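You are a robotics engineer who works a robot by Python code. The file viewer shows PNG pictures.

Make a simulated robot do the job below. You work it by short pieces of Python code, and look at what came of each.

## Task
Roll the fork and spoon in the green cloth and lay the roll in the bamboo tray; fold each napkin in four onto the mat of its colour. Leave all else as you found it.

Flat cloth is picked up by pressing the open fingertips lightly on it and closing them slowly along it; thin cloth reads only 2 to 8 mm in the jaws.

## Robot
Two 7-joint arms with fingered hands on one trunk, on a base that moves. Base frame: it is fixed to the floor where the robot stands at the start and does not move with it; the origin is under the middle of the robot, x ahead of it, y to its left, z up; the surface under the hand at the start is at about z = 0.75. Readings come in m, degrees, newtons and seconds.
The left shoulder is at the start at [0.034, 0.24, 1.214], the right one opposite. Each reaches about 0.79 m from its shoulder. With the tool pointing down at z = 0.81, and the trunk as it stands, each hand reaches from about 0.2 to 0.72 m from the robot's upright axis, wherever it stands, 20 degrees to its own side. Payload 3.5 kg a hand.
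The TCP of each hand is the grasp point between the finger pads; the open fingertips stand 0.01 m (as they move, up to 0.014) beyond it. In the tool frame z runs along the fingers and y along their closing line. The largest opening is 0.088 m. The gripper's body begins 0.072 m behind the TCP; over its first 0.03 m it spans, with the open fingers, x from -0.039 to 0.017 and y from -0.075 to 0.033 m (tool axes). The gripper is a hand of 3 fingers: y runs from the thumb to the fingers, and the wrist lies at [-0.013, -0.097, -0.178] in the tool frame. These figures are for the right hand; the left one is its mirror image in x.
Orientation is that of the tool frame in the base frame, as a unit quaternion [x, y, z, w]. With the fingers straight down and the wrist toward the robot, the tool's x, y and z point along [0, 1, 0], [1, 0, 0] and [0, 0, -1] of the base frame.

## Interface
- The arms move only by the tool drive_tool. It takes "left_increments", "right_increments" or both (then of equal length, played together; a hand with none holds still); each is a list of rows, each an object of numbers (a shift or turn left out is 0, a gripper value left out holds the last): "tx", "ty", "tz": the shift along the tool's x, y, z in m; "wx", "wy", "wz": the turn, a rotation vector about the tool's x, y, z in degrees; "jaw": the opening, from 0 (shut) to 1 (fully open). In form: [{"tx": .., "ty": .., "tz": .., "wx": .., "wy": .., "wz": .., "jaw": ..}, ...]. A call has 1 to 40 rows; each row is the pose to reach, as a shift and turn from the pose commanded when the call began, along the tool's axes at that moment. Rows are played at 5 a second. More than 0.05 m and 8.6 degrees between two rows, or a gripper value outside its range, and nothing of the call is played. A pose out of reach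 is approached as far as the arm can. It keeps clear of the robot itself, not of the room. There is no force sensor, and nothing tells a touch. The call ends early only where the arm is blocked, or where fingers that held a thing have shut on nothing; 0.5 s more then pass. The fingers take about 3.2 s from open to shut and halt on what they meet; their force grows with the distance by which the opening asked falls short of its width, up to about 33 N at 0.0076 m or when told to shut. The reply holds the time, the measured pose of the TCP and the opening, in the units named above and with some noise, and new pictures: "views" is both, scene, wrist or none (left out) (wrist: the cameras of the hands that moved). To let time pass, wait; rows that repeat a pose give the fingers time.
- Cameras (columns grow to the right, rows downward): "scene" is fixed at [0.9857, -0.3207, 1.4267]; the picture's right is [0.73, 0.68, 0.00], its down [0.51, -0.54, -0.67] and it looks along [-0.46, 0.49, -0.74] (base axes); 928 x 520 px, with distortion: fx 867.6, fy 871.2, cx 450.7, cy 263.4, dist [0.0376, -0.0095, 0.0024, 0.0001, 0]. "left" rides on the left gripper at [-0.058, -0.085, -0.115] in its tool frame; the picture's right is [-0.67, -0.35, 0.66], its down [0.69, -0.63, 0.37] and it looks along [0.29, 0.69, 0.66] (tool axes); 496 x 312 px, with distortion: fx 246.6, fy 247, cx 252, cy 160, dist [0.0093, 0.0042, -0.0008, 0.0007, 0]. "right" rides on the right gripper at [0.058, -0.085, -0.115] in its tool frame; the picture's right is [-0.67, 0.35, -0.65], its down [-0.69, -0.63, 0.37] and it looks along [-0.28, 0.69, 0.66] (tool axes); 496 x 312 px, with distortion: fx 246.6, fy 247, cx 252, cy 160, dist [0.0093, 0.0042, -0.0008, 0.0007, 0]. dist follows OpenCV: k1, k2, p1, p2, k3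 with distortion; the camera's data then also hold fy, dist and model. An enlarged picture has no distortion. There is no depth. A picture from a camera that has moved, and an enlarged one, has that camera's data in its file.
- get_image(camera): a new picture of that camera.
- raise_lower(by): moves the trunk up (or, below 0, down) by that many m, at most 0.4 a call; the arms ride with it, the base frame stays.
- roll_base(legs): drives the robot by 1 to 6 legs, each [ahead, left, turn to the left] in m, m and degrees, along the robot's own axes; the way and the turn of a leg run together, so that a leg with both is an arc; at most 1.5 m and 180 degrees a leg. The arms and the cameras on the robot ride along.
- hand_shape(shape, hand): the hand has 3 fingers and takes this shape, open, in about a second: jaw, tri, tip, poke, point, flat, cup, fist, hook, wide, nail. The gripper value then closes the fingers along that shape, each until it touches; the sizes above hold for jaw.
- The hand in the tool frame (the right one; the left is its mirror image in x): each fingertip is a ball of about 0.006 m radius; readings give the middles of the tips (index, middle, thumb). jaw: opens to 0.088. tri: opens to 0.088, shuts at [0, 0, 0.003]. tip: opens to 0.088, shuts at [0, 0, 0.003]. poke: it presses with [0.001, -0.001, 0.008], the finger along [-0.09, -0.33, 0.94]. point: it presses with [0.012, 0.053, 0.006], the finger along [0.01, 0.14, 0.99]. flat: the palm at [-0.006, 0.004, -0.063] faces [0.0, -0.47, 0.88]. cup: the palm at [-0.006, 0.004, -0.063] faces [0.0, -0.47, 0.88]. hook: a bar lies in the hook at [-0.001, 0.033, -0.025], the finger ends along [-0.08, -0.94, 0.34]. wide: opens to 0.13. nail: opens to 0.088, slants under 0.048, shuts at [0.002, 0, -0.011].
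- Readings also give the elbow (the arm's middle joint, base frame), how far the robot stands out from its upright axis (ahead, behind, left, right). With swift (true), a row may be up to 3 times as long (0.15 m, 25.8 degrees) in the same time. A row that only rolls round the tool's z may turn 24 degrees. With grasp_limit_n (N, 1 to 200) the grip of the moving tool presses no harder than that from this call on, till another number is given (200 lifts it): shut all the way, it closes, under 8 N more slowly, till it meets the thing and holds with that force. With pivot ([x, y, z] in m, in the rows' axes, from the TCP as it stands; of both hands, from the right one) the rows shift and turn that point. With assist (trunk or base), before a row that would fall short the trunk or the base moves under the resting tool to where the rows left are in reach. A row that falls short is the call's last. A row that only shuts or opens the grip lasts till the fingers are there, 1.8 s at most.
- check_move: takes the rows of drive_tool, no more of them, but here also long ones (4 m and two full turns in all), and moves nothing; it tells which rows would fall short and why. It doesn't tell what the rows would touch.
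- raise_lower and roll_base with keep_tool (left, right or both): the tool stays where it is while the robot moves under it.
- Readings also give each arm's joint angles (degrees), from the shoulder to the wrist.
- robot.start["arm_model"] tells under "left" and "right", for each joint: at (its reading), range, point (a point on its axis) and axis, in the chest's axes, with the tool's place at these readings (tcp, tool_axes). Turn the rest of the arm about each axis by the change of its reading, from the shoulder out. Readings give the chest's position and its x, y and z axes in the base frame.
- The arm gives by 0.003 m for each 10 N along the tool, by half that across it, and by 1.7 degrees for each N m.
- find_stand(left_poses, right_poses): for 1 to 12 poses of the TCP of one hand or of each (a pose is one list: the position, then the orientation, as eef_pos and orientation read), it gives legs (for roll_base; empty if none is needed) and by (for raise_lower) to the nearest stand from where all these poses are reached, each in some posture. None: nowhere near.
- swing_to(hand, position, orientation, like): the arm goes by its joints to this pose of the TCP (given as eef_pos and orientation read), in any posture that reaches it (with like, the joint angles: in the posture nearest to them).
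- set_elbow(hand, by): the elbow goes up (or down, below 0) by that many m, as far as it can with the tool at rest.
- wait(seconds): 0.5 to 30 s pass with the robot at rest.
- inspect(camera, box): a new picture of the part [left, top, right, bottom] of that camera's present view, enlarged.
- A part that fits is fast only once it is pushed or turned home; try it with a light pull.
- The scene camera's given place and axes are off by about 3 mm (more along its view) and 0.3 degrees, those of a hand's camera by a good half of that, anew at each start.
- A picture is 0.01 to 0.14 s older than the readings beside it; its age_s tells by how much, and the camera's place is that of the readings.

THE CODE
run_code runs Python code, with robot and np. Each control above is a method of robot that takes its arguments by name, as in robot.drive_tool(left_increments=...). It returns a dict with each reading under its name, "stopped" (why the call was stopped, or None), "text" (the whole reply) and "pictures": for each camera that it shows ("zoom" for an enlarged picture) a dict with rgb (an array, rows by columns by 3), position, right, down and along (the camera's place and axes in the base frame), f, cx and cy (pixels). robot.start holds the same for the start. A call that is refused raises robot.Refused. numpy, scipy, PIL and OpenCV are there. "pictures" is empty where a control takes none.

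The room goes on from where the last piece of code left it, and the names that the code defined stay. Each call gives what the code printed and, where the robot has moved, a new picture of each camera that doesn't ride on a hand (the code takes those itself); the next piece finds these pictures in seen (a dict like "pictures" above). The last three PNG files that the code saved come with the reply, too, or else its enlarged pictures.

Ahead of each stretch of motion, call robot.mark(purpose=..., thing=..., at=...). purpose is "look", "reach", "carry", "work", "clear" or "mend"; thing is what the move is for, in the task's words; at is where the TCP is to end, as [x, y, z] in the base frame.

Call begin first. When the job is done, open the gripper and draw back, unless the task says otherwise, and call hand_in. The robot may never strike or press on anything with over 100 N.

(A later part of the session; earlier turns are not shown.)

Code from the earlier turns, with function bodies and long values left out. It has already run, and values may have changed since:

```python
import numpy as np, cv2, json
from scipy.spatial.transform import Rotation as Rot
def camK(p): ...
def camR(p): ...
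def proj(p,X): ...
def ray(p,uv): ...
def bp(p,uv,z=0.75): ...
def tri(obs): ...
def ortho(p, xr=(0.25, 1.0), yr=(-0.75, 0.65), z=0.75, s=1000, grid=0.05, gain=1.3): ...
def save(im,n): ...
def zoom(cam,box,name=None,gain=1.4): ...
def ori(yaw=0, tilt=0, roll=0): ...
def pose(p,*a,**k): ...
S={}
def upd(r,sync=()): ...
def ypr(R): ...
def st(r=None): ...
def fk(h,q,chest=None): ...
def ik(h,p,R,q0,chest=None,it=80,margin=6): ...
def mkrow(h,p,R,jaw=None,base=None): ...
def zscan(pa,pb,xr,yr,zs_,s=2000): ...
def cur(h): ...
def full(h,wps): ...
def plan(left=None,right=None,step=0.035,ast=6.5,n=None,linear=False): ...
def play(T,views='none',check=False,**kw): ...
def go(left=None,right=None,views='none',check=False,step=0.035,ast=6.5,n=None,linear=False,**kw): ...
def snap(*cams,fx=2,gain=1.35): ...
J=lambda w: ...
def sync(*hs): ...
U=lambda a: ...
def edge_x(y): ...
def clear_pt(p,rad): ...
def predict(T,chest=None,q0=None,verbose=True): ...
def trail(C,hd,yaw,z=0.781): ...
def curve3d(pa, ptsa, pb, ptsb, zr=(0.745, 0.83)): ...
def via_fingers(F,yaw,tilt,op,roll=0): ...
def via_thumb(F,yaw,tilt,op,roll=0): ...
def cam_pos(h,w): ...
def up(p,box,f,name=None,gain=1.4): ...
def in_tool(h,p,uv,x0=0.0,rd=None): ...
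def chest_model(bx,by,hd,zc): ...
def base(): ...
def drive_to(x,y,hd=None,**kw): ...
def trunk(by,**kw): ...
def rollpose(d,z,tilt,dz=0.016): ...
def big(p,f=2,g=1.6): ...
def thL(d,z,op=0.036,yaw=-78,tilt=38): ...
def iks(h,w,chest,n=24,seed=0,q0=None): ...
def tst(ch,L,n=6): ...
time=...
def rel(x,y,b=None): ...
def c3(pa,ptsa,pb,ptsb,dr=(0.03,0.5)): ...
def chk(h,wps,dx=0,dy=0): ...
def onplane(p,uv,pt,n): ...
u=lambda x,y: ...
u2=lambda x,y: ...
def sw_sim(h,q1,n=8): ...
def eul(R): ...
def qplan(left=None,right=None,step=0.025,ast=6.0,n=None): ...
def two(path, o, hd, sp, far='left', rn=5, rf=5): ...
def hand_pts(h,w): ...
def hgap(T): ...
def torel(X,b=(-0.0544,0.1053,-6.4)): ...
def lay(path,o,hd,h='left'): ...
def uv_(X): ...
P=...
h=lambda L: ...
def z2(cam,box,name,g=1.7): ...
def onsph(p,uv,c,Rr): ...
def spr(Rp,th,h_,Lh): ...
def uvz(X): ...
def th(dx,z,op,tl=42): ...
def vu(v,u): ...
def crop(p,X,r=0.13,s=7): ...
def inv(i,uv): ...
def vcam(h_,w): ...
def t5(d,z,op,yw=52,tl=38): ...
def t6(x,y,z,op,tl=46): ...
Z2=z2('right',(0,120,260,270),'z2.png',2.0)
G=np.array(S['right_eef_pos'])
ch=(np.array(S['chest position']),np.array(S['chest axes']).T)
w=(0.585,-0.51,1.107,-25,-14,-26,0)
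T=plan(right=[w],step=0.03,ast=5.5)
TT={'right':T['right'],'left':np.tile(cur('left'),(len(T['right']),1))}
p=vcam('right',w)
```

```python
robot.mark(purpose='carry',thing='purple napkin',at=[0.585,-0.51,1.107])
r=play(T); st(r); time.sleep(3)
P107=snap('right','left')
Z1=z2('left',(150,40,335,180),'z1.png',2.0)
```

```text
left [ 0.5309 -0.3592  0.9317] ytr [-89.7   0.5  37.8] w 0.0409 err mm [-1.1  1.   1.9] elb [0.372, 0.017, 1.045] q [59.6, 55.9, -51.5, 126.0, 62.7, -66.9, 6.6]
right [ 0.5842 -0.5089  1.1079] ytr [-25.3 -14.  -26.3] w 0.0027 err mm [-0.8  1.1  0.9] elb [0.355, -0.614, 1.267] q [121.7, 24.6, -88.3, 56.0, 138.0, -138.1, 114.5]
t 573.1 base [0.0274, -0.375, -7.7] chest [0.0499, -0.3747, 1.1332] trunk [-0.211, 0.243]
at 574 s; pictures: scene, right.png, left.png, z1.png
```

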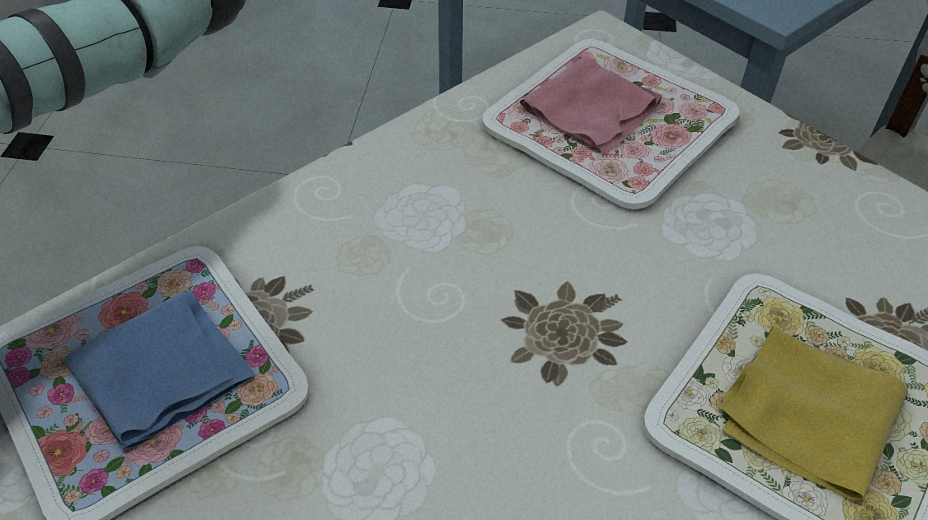

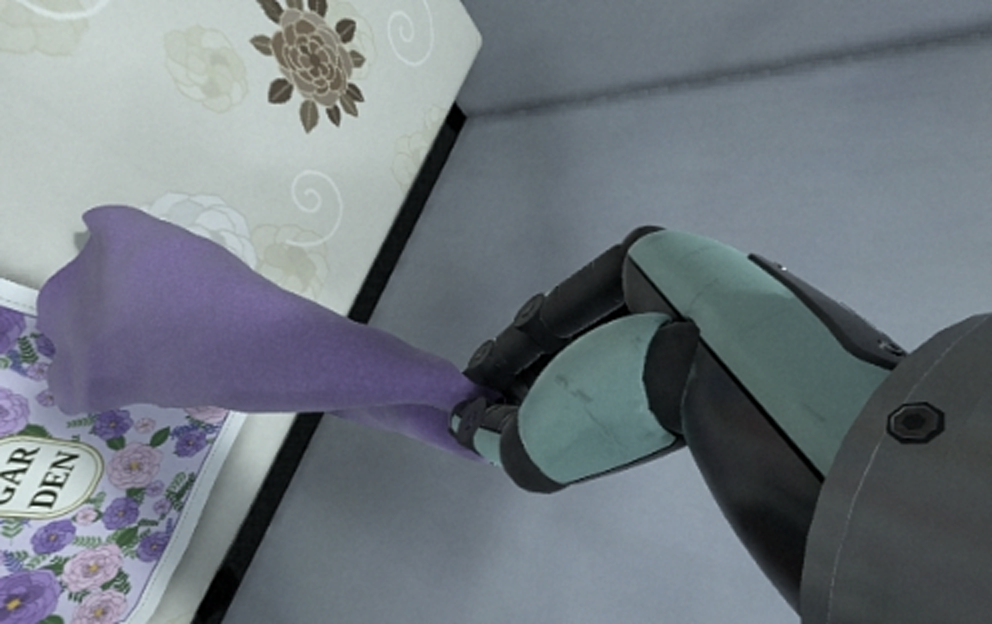

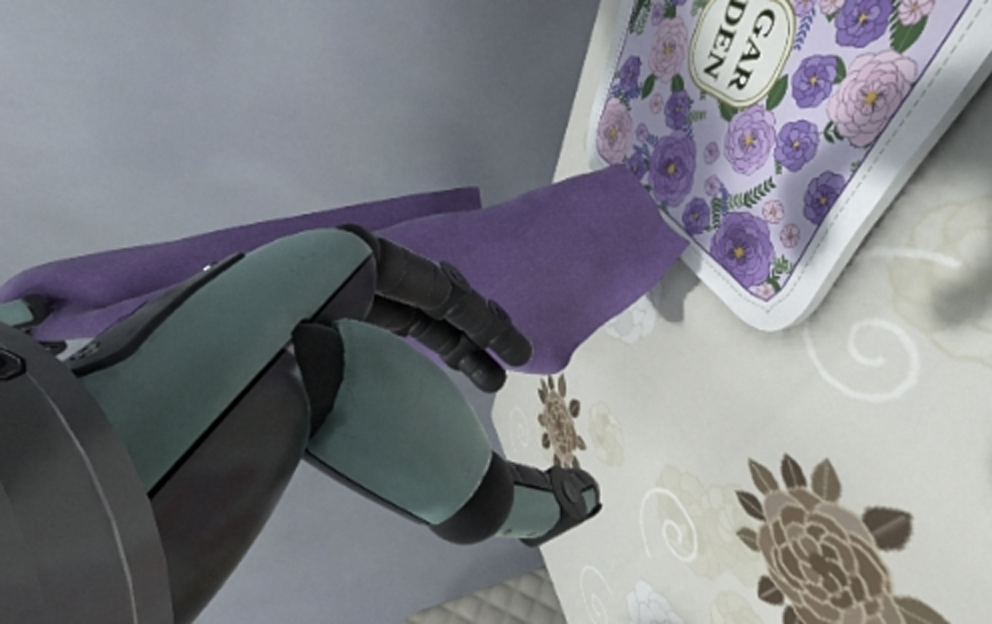

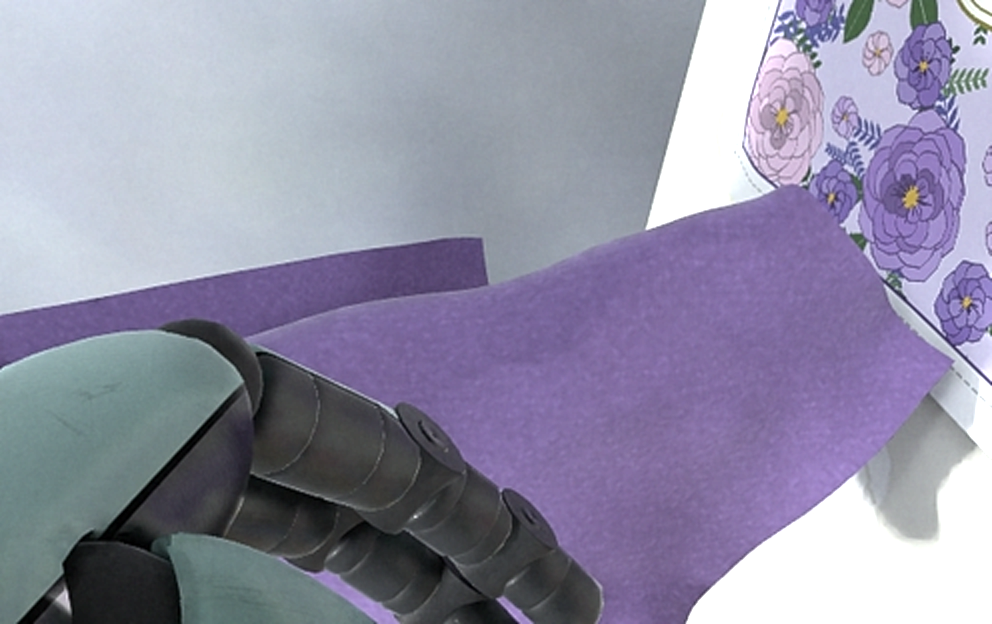

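```python
G0=G.copy(); G=np.array(S['right_eef_pos'])
for R_ in(0.23,0.24,0.25):
    Q0=onsph(Z2,(75,236.5),G0,R_); Qn=G+Rot.from_euler('z',-70,degrees=True).apply(Q0-G0); print(R_,Q0.round(3),Qn.round(3),(2*proj(P['left'],Qn)).round(),(2*proj(P['right'],Qn)).round())
v=ray(Z1,(241.5,119))[0]; o=np.array(Z1['position'])
for d in np.arange(0.24,0.38,0.02): X=o+d*v; print(X.round(3),round(np.linalg.norm(X-G),3),(2*proj(P['right'],X)).round())
print('silhouette'); Y=c3(P['left'],h([(380,228),(430,216),(480,210),(550,185),(615,165),(650,195),(690,240)]),P['right'],h([(450,408),(330,412),(240,412),(160,403),(70,413),(48,390),(48,350),(36,300),(45,280),(85,240)]),dr=(0.2,0.45)); print(np.linalg.norm(Y-G,axis=1).round(3))
Z2=z2('right',(140,165,270,250),'z2.png',2.2)
Z3=z2('left',(0,105,140,190),'z3.png',2.2)
Z4=z2('right',(5,95,135,220),'z1.png',2.0)
```

```text
0.23 [ 0.63  -0.574  0.884] [ 0.548 -0.56   0.887] [469. 177.] [244. 402.]
0.24 [ 0.636 -0.576  0.875] [ 0.547 -0.566  0.878] [479. 172.] [246. 402.]
0.25 [ 0.642 -0.579  0.867] [ 0.546 -0.573  0.869] [489. 167.] [248. 402.]
[ 0.515 -0.478  0.91 ] 0.212 [ 71. 445.]
[ 0.523 -0.495  0.904] 0.214 [117. 430.]
[ 0.531 -0.512  0.897] 0.217 [157. 417.]
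[ 0.54  -0.529  0.891] 0.222 [191. 406.]
[ 0.548 -0.546  0.885] 0.229 [221. 396.]
[ 0.556 -0.563  0.878] 0.238 [247. 388.]
[ 0.565 -0.58   0.872] 0.247 [270. 380.]
[ 0.573 -0.597  0.865] 0.258 [291. 373.]
silhouette
[190. 114.] [ 0.5482 -0.5042  0.9524] 0.3
[215. 108.] [ 0.5436 -0.5055  0.9258] 0.2
[240. 105.] [ 0.5338 -0.4912  0.9033] 0.1
[275.  92.] [ 0.5243 -0.497   0.8623] 0.1
[308.  82.] [ 0.5137 -0.4965  0.8248] 0.0
[325.  98.] [ 0.5271 -0.4855  0.8036] 0.2
[345. 120.] [ 0.5552 -0.4781  0.768 ] 0.1
[0.16  0.187 0.211 0.253 0.292 0.31  0.343]
at 574 s; pictures: z2.png, z3.png, z1.png
```

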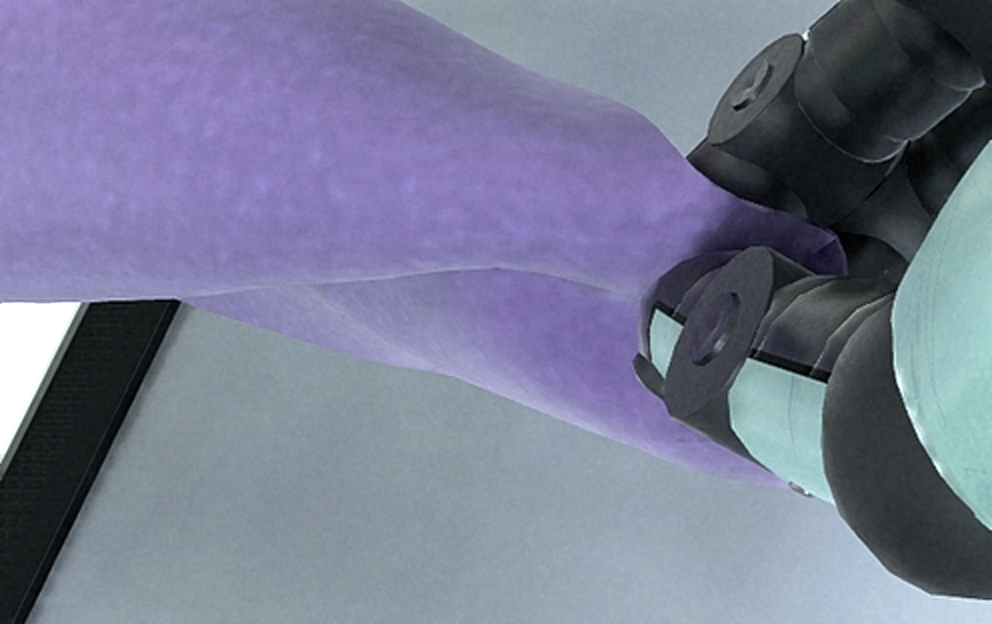

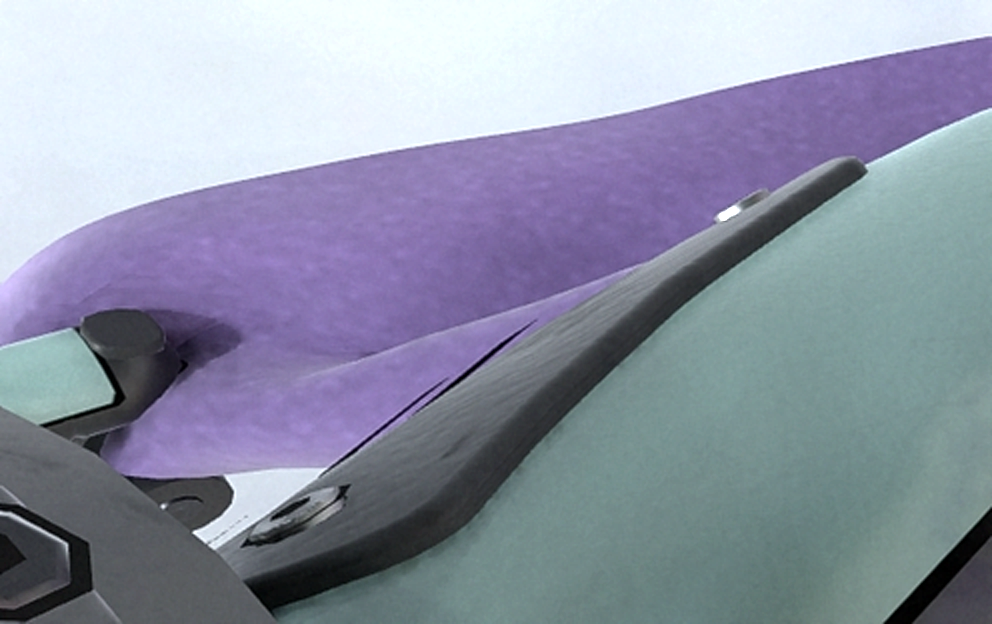

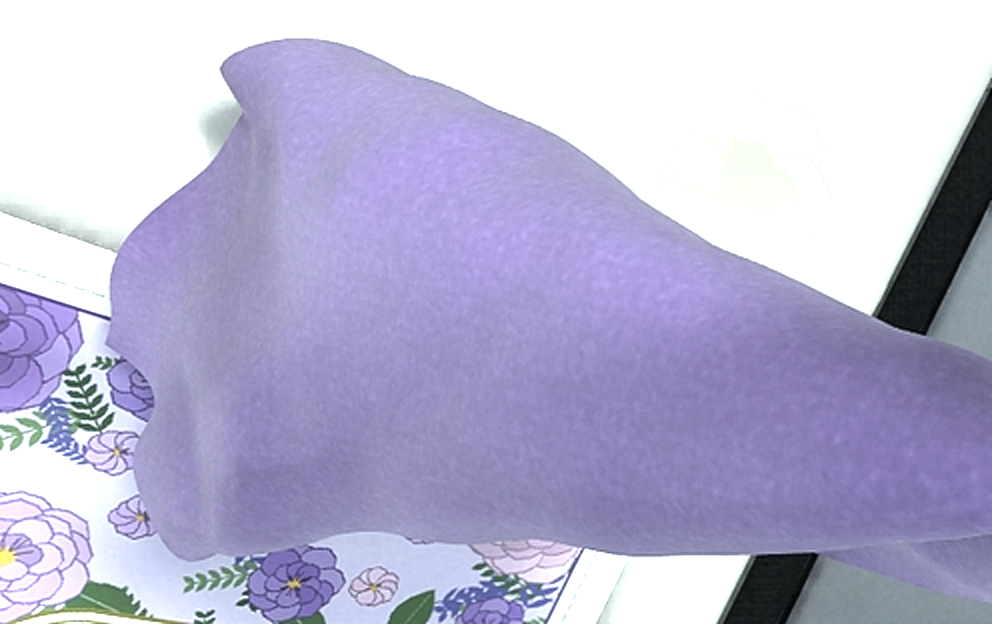

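```python
for pos in[(*rel(0.56,-0.10),1.105),(*rel(0.52,-0.10),1.105)]:
  for yw,tl,rl in[(100,20,-35),(110,20,-35),(120,20,-35),(110,28,-40),(125,15,-40)]:
    o=iks('right',(*pos,yw,tl,rl),ch,3); y=ori(yw,tl,rl).apply([0,1,0])
    print(np.round(pos,2),yw,tl,rl,'psi %.0f'%np.degrees(np.arctan2(y[1],y[0])),[(round(a[0]),a[1].astype(int).tolist(),a[2].tolist()) for a in o[:1]])
tst(ch,[('left',(*rel(0.50,-0.05).round(2),0.9,yw,0,65)) for yw in(-120,-135,-150)],3)
print(tri([(P['left'],(281,186)),(P['right'],(42,107))]))
```

```text
[ 0.57 -0.55  1.1 ] 100 20 -35 psi 112 [(21, [71, 51, -28, 86, 143, -86, -58], [0.299, -0.817, 1.089])]
[ 0.57 -0.55  1.1 ] 110 20 -35 psi 122 [(11, [75, 47, -28, 76, 153, -100, -62], [0.316, -0.798, 1.093])]
[ 0.57 -0.55  1.1 ] 120 20 -35 psi 132 [(14, [126, 50, -133, 66, -5, 97, 4], [0.311, -0.745, 1.295])]
[ 0.57 -0.55  1.1 ] 110 28 -40 psi 129 [(42, [111, 61, -105, 73, -15, 83, 18], [0.295, -0.804, 1.244])]
[ 0.57 -0.55  1.1 ] 125 15 -40 psi 135 [(19, [126, 53, -128, 69, -9, 92, 2], [0.304, -0.757, 1.294])]
[ 0.53 -0.54  1.1 ] 100 20 -35 psi 112 [(23, [67, 55, -26, 97, 141, -82, -54], [0.277, -0.837, 1.082])]
[ 0.53 -0.54  1.1 ] 110 20 -35 psi 122 [(12, [70, 51, -26, 89, 152, -95, -58], [0.294, -0.821, 1.082])]
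[ 0.53 -0.54  1.1 ] 120 20 -35 psi 132 [(11, [133, 56, -136, 81, -2, 88, 5], [0.283, -0.762, 1.32])]
[ 0.53 -0.54  1.1 ] 110 28 -40 psi 129 [(38, [116, 68, -109, 87, -10, 75, 18], [0.267, -0.823, 1.262])]
[ 0.53 -0.54  1.1 ] 125 15 -40 psi 135 [(13, [133, 58, -134, 83, -3, 85, 2], [0.276, -0.769, 1.321])]
  left (np.float64(0.52), np.float64(-0.49), 0.9, -120, 0, 65) 3 [(32, [57, 41, -63, 112, 36, -31, -31], [0.382, -0.046, 0.987])]
  left (np.float64(0.52), np.float64(-0.49), 0.9, -135, 0, 65) 3 [(39, [80, 48, -88, 105, 15, 1, -14], [0.423, -0.05, 1.091])]
  left (np.float64(0.52), np.float64(-0.49), 0.9, -150, 0, 65) 3 [(50, [87, 46, -96, 94, 0, 27, -13], [0.432, -0.068, 1.116])]
(array([ 0.623 , -0.4521,  0.8545]), [1.5170158477060816, 2.004280442411621])
at 574 s; pictures: none, as the robot has not moved
```

```python
robot.mark(purpose='carry',thing='purple napkin',at=[0.575,-0.54,1.107])
T=qplan(right=[(0.582,-0.525,1.108,35,4,-32,0),(0.575,-0.54,1.107,98,18,-35,0)],step=0.03,ast=7); r=play(T,check=True); predict(T)
if 'every row is in reach' in r['text']:
    r=play(T); st(r); time.sleep(3.2)
    P108=snap('right','left')
    Z1=z2('left',(150,40,335,180),'z1.png',2.0)
```

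```text
every row is in reach | rows 22
right min clear 0.274 row 21 elb [ 0.303 -0.812  1.09 ] ikerr 0.0001 elbow angle 63..109 qend [ 72.  50. -28.  87. 137. -84. -54.] elb end [ 0.303 -0.812  1.09 ]
left [ 0.5308 -0.3601  0.9317] ytr [-89.8   0.3  37.8] w 0.0409 err mm [-1.2  0.1  1.9] elb [0.372, 0.017, 1.045] q [59.4, 55.8, -51.6, 125.8, 62.5, -66.8, 6.5]
right [ 0.5745 -0.5396  1.1079] ytr [ 97.8  18.2 -35.1] w 0.0011 err mm [-0.5  0.4  0.9] elb [0.301, -0.808, 1.086] q [71.5, 48.7, -26.0, 87.3, 136.0, -86.0, -52.3]
t 579.0 base [0.0274, -0.375, -7.7] chest [0.0494, -0.3758, 1.1341] trunk [-0.211, 0.243]
at 581 s; pictures: scene, right.png, left.png, z1.png
```

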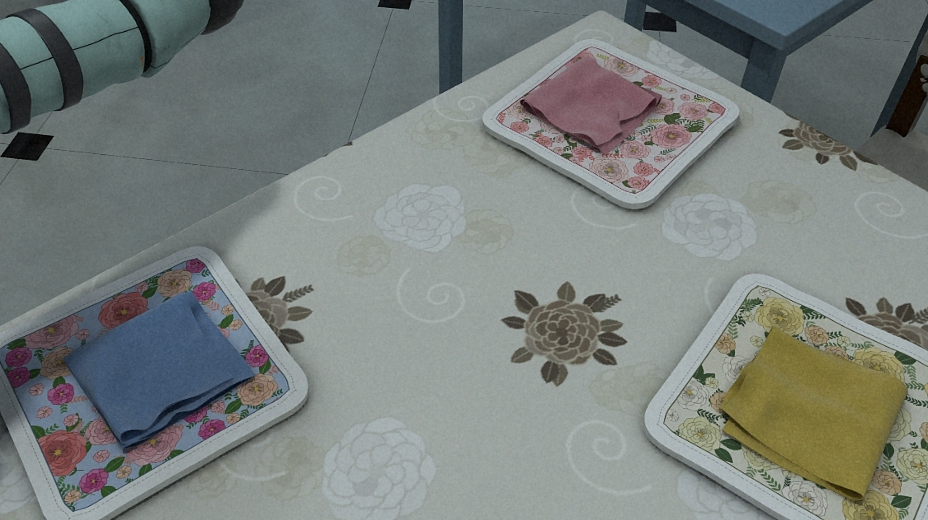

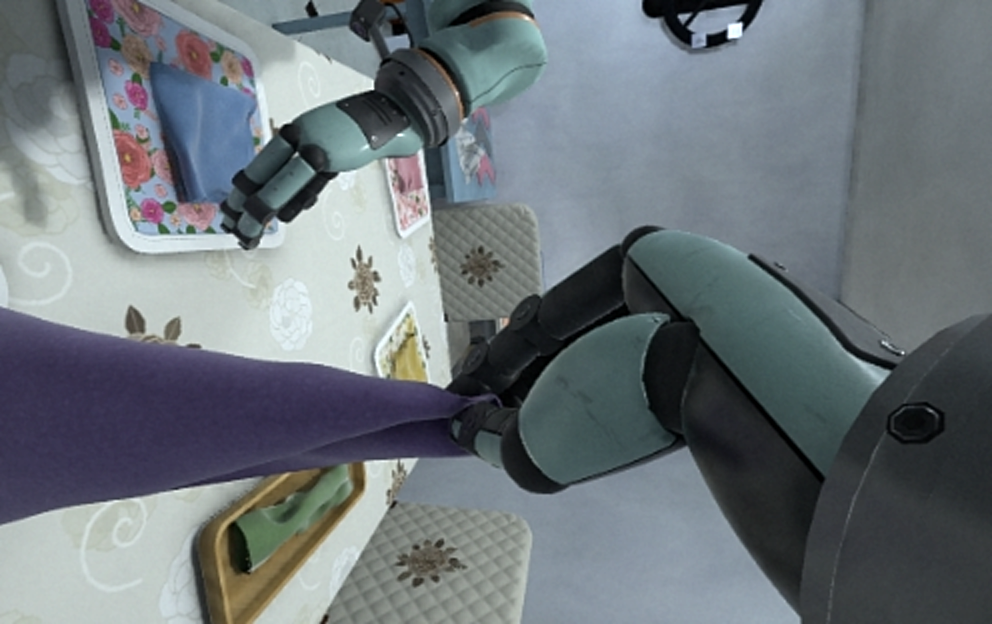

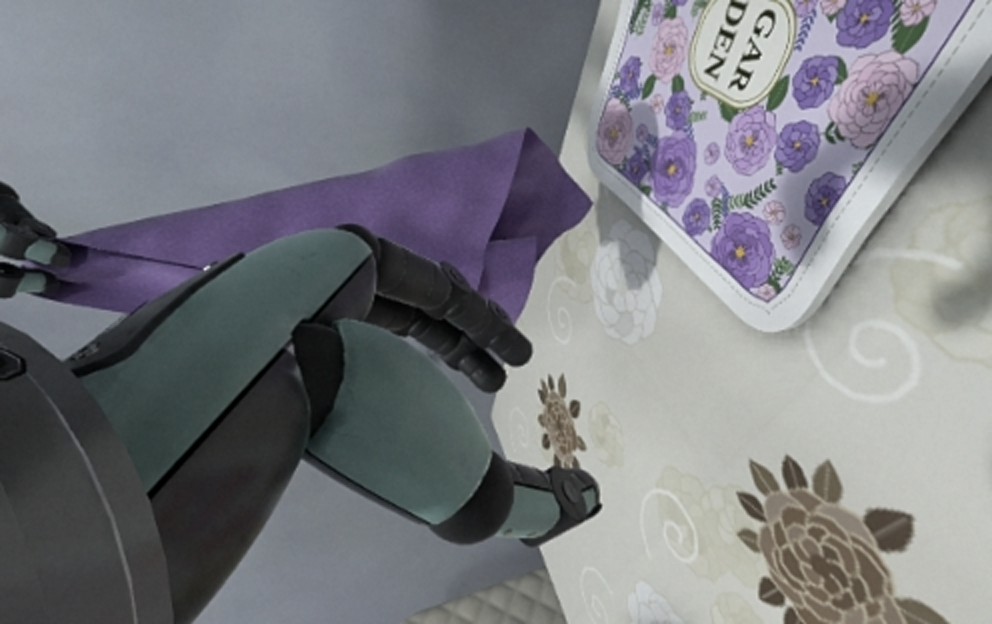

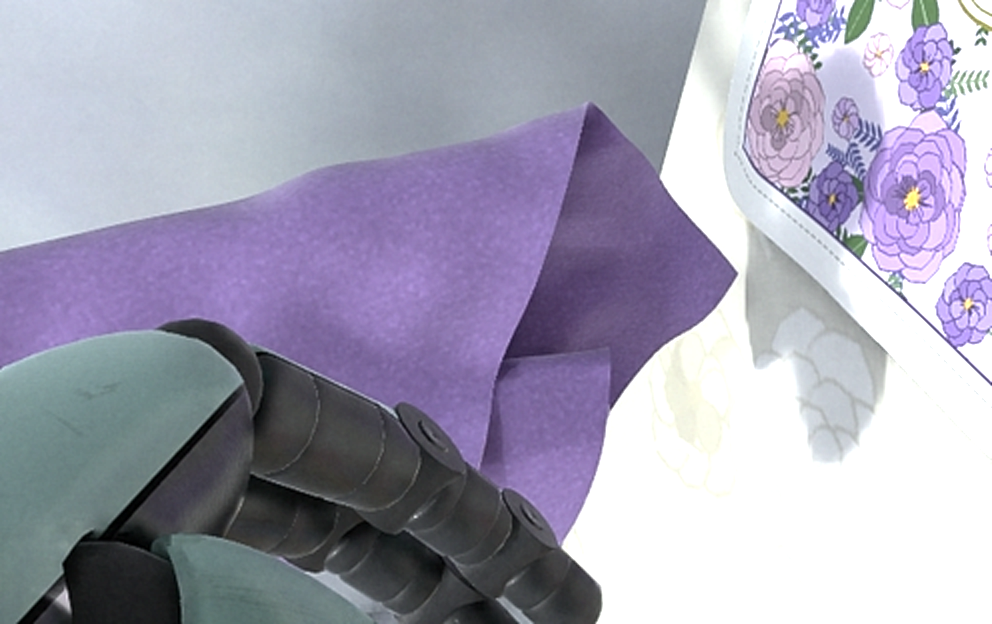

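```python
robot.mark(purpose='carry',thing='purple napkin',at=[0.59,-0.53,1.11])
T=qplan(right=[(0.59,-0.53,1.11,82,14,-72,0)],step=0.03,ast=7); r=play(T,check=True); predict(T)
TT={'right':T['right'],'left':np.tile(cur('left'),(len(T['right']),1))}; print(hgap(TT).min())
if 'every row is in reach' in r['text']:
    r=play(T); st(r); time.sleep(3)
    P109=snap('right','left')
    Z1=z2('left',(150,40,335,180),'z1.png',2.0)
```

```text
every row is in reach | rows 6
right min clear 0.188 row 5 elb [ 0.266 -0.812  1.004] ikerr 0.0000 elbow angle 93..115 qend [ 54.  44. -20. 115.  78. -56. -54.] elb end [ 0.266 -0.812  1.004]
0.156
left [ 0.5307 -0.3601  0.9318] ytr [-89.8   0.3  37.8] w 0.0409 err mm [-1.3  0.1  2. ] elb [0.372, 0.017, 1.045] q [59.4, 55.8, -51.6, 125.8, 62.6, -66.8, 6.5]
right [ 0.589  -0.5291  1.1108] ytr [ 81.8  14.3 -72.1] w 0.001 err mm [-1.   0.9  0.8] elb [0.263, -0.811, 1.005] q [54.1, 44.4, -19.3, 115.2, 78.5, -56.8, -53.2]
t 582.3 base [0.0274, -0.375, -7.7] chest [0.0489, -0.3756, 1.1341] trunk [-0.211, 0.243]
at 585 s; pictures: scene, right.png, left.png, z1.png
```

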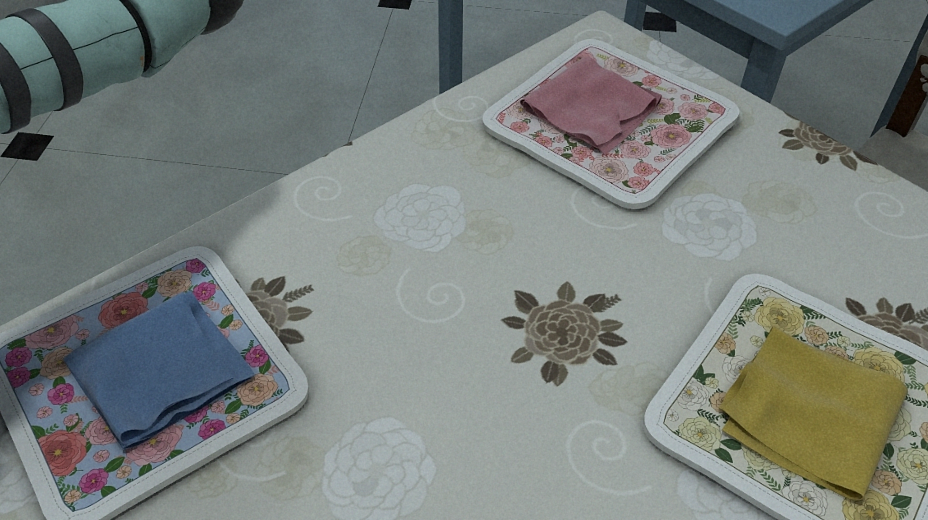

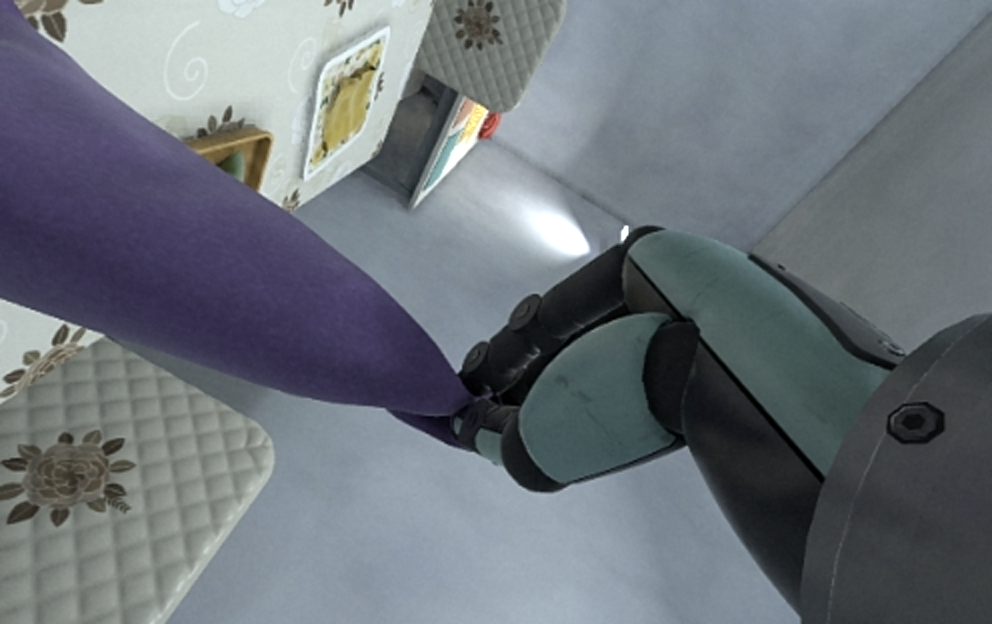

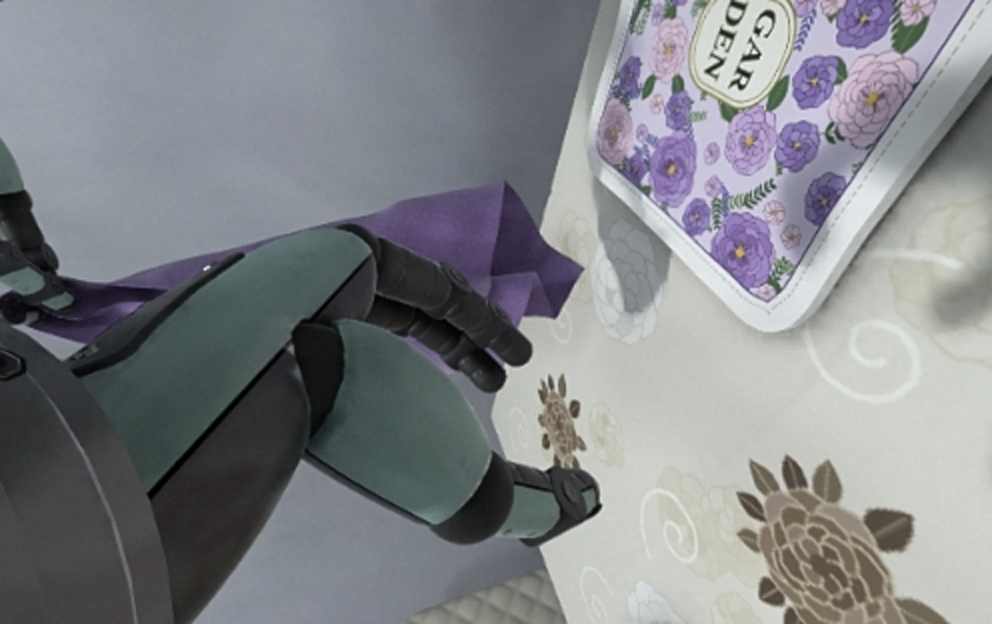

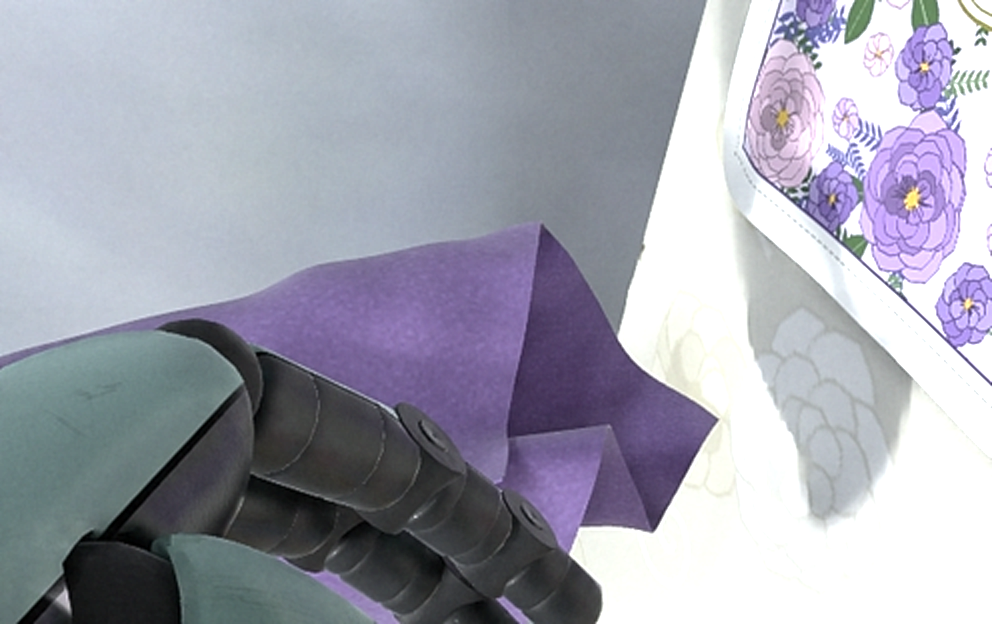

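```python
Zs=z2('left',(265,60,375,185),'z2.png',1.3)
save(ortho(Zs,(0.48,0.74),(-0.68,-0.40),0.75,3000,0.02,gain=1.3),'o1.png')
Z3=z2('left',(0,105,140,190),'z3.png',2.2)
```

```text
at 585 s; pictures: z2.png, o1.png, z3.png
```

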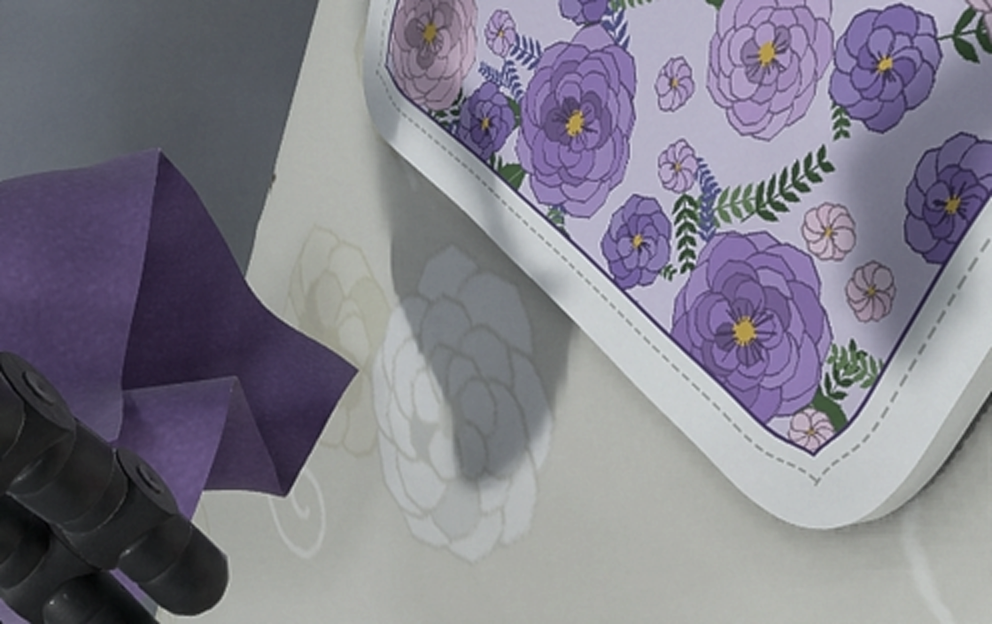

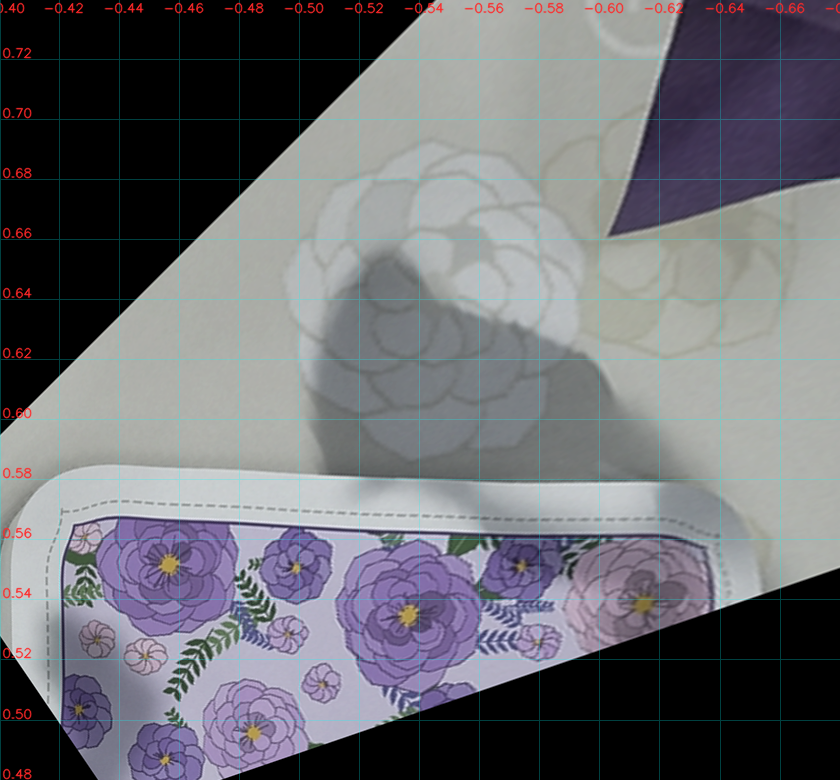

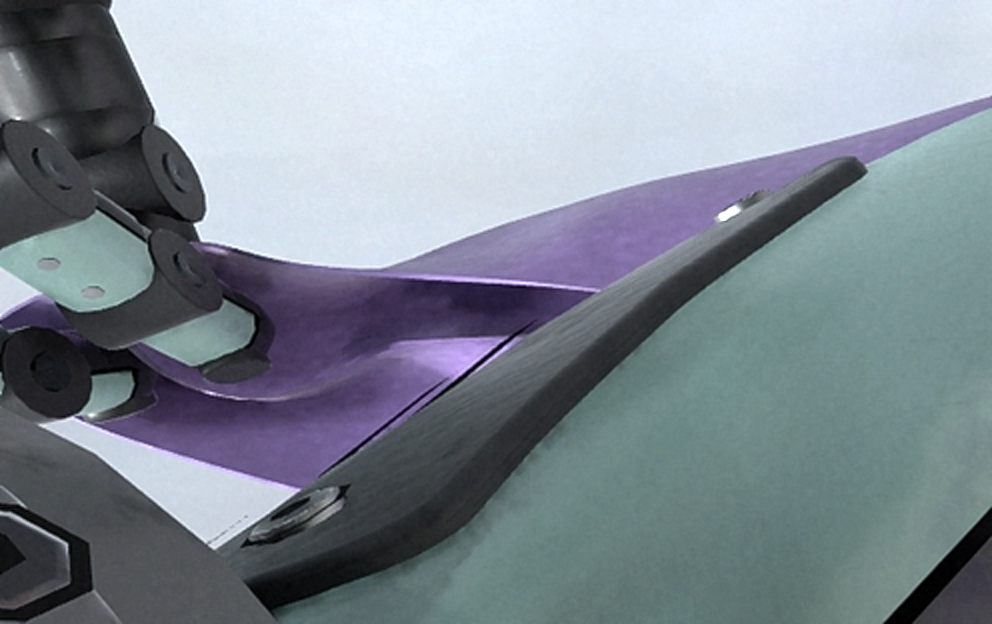

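```python
H=rel(0.45,-0.03); pl=rel(0.575,0.14); print(H,pl)
WR=[(0.545,-0.505,1.118,90,14,-60,0),(*H,1.125,100,12,-48,0)]
WL=[(0.60,-0.32,0.925,-68,0,-8,J(0.035)),(*pl,0.915,-48,0,-55,J(0.03))]
T=qplan(WL,WR,step=0.03,ast=7); r=play(T,check=True); predict(T); print(hgap(T).min())
p=vcam('left',WL[-1]); print(p['position'].round(3))
for X in[(H[0]+0.01,H[1]+0.05,0.9),(H[0],H[1]-0.03,0.80),(H[0]+0.06,H[1]+0.02,0.89)]: print((2*proj(p,np.array(X))).round())
```

```text
[ 0.4693 -0.465 ] [ 0.616  -0.3133]
every row is in reach | rows 16
left min clear 0.202 row 15 elb [ 0.399 -0.034  1.035] ikerr 0.0000 elbow angle 57..121 qend [ 64.  45. -47.  57. 153. -82.   8.] elb end [ 0.399 -0.034  1.035]
right min clear 0.193 row 0 elb [ 0.267 -0.813  1.009] ikerr 0.0003 elbow angle 115..123 qend [ 67.  53. -26. 123. 110. -70. -33.] elb end [ 0.284 -0.829  1.078]
0.154
[ 0.604 -0.209  1.029]
[891. 397.]
[781. 425.]
[758. 334.]
at 585 s; pictures: scene
```

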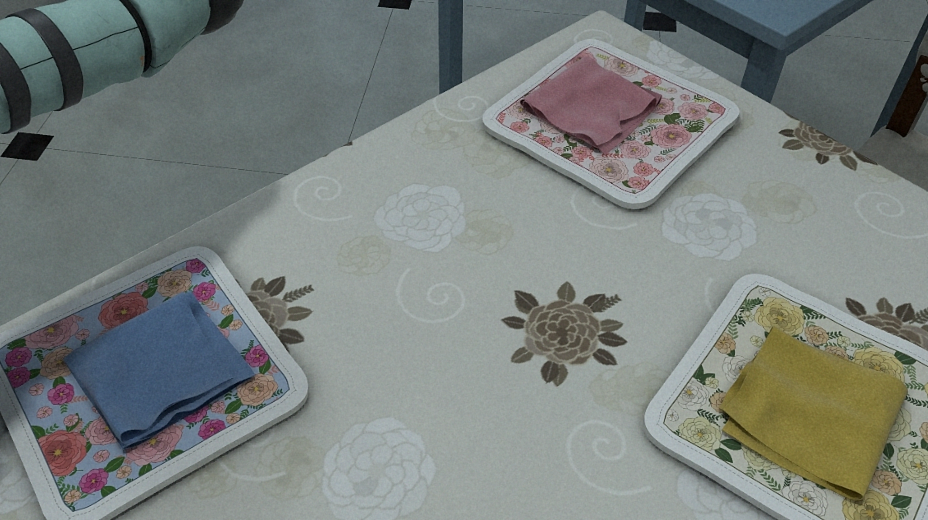

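```python
robot.mark(purpose='reach',thing='purple napkin',at=[0.49,-0.42,0.9])
r=play(T); st(r); time.sleep(3)
P110=snap('right','left')
Z1=z2('left',(330,110,496,270),'z1.png',2.0)
```

```text
left [ 0.6156 -0.3136  0.9172] ytr [-49.    0.8 -54.8] w 0.0302 err mm [-0.4 -0.3  2.2] elb [0.394, -0.034, 1.027] q [62.2, 44.5, -41.7, 58.9, 149.5, -84.0, 10.3]
right [ 0.4687 -0.4639  1.1253] ytr [100.   11.8 -47.8] w 0.0009 err mm [-0.6  1.1  0.3] elb [0.283, -0.828, 1.08] q [67.8, 52.9, -25.5, 123.8, 110.1, -70.5, -31.6]
t 588.7 base [0.0274, -0.375, -7.7] chest [0.0495, -0.3754, 1.1334] trunk [-0.211, 0.243]
at 593 s; pictures: scene, right.png, left.png, z1.png
```

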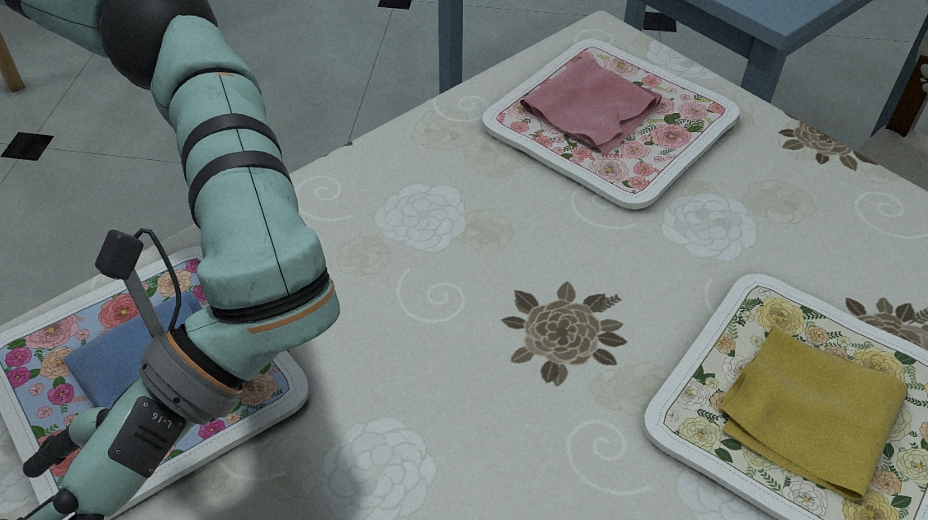

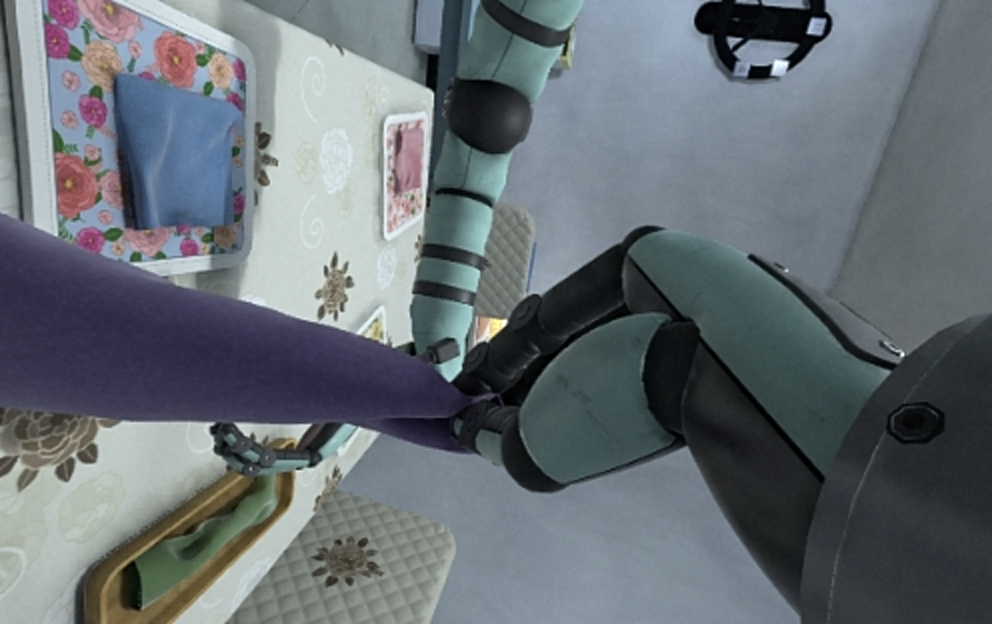

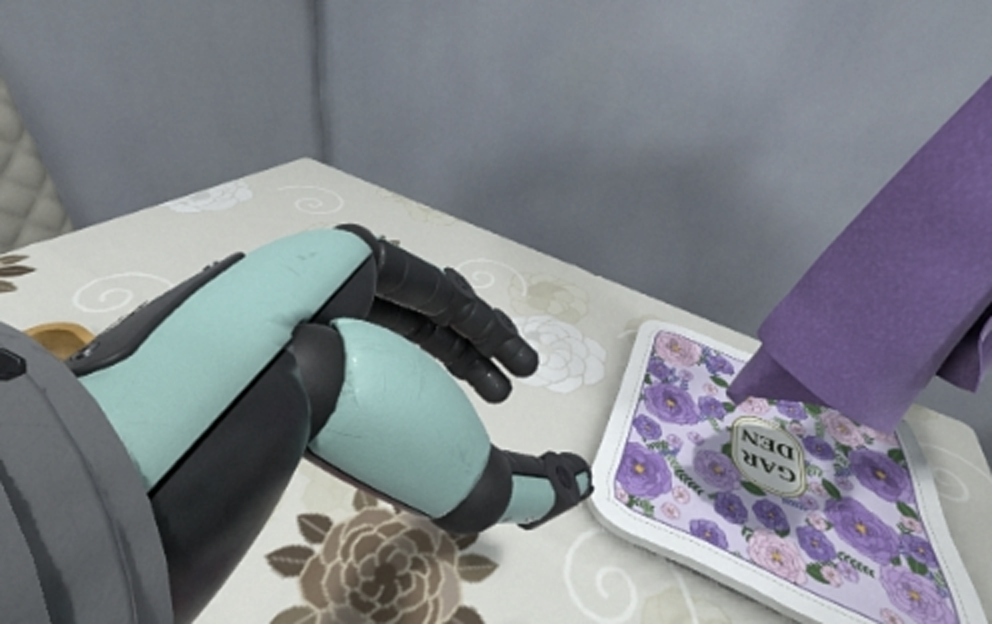

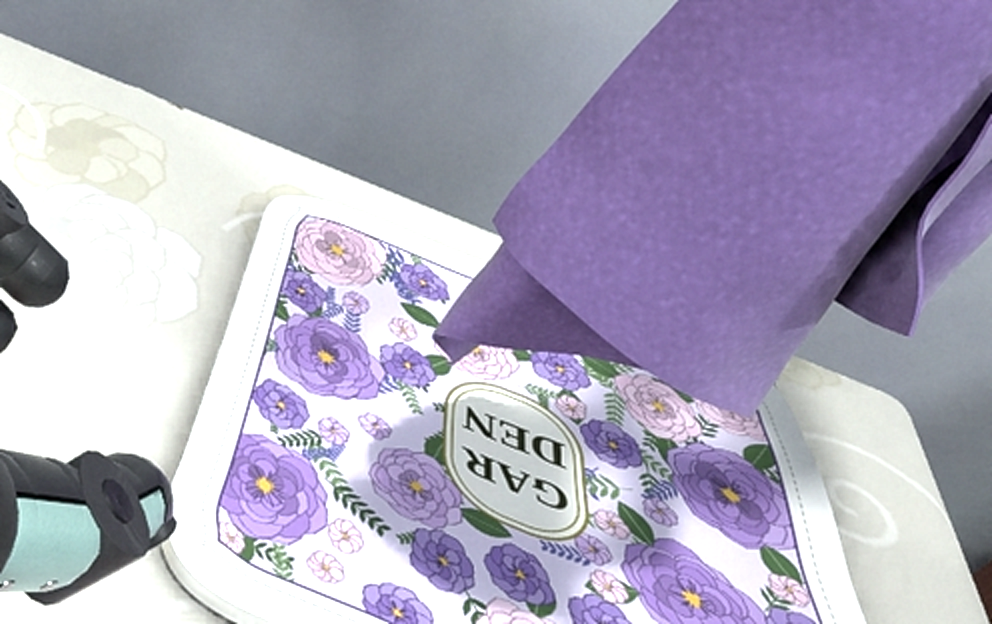

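```python
G1=np.array([0.589,-0.5291,1.1108]); G=np.array(S['right_eef_pos'])
def back(X,a=-13): return G1+Rot.from_euler('z',a,degrees=True).apply(X-G)
for n_,uv in[('P',(910,335)),('Pfold',(838,298)),('lobe',(755,412)),('Q',(497,220)),('A',(452,362))]:
    v=ray(Z1,np.array(uv)/2)[0]; o=np.array(Z1['position']); print(n_)
    for d in np.arange(0.24,0.40,0.02): X=o+d*v; print('  ',X.round(3),round(np.linalg.norm(X-G),3),(2*proj(P109['left'],back(X))).round())
Z2=z2('left',(440,130,496,215),'z2.png',2.2)
```

```text
P
   [ 0.477 -0.387  0.932] 0.208 [462. 373.]
   [ 0.466 -0.402  0.924] 0.211 [471. 338.]
   [ 0.456 -0.417  0.916] 0.215 [481. 305.]
   [ 0.445 -0.432  0.908] 0.221 [490. 271.]
   [ 0.435 -0.447  0.899] 0.229 [499. 239.]
   [ 0.424 -0.461  0.891] 0.238 [508. 207.]
   [ 0.414 -0.476  0.883] 0.249 [517. 176.]
   [ 0.403 -0.491  0.875] 0.26 [525. 145.]
   [ 0.392 -0.506  0.867] 0.273 [534. 114.]
Pfold
   [ 0.487 -0.393  0.931] 0.207 [458. 372.]
   [ 0.477 -0.409  0.923] 0.21 [467. 339.]
   [ 0.467 -0.424  0.915] 0.214 [476. 307.]
   [ 0.457 -0.439  0.907] 0.22 [484. 276.]
   [ 0.448 -0.455  0.898] 0.228 [493. 245.]
   [ 0.438 -0.47   0.89 ] 0.237 [501. 215.]
   [ 0.428 -0.485  0.882] 0.248 [509. 186.]
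   [ 0.418 -0.501  0.874] 0.259 [516. 157.]
   [ 0.408 -0.516  0.865] 0.272 [524. 129.]
lobe
   [ 0.49  -0.382  0.909] 0.233 [499. 386.]
   [ 0.481 -0.396  0.899] 0.237 [511. 354.]
   [ 0.471 -0.41   0.888] 0.243 [522. 324.]
   [ 0.462 -0.425  0.878] 0.25 [533. 294.]
   [ 0.452 -0.439  0.868] 0.259 [544. 265.]
   [ 0.443 -0.453  0.858] 0.269 [555. 236.]
   [ 0.434 -0.468  0.848] 0.28 [565. 208.]
   [ 0.424 -0.482  0.838] 0.292 [575. 181.]
   [ 0.415 -0.497  0.827] 0.305 [585. 155.]
Q
   [ 0.541 -0.409  0.914] 0.23 [466. 390.]
   [ 0.536 -0.426  0.905] 0.234 [473. 363.]
   [ 0.53  -0.443  0.895] 0.239 [481. 338.]
   [ 0.525 -0.459  0.885] 0.247 [488. 314.]
   [ 0.52  -0.476  0.876] 0.255 [495. 291.]
   [ 0.515 -0.493  0.866] 0.265 [501. 270.]
   [ 0.509 -0.509  0.856] 0.276 [508. 248.]
   [ 0.504 -0.526  0.847] 0.288 [514. 228.]
   [ 0.499 -0.543  0.837] 0.3 [520. 209.]
A
   [ 0.539 -0.39   0.887] 0.259 [510. 405.]
   [ 0.533 -0.405  0.876] 0.265 [521. 379.]
   [ 0.528 -0.42   0.864] 0.272 [531. 355.]
   [ 0.523 -0.435  0.852] 0.28 [541. 332.]
   [ 0.517 -0.451  0.84 ] 0.29 [550. 309.]
   [ 0.512 -0.466  0.828] 0.301 [559. 288.]
   [ 0.506 -0.481  0.816] 0.312 [567. 267.]
   [ 0.501 -0.496  0.804] 0.325 [575. 248.]
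   [ 0.495 -0.511  0.792] 0.338 [583. 229.]
at 593 s; pictures: z2.png
```

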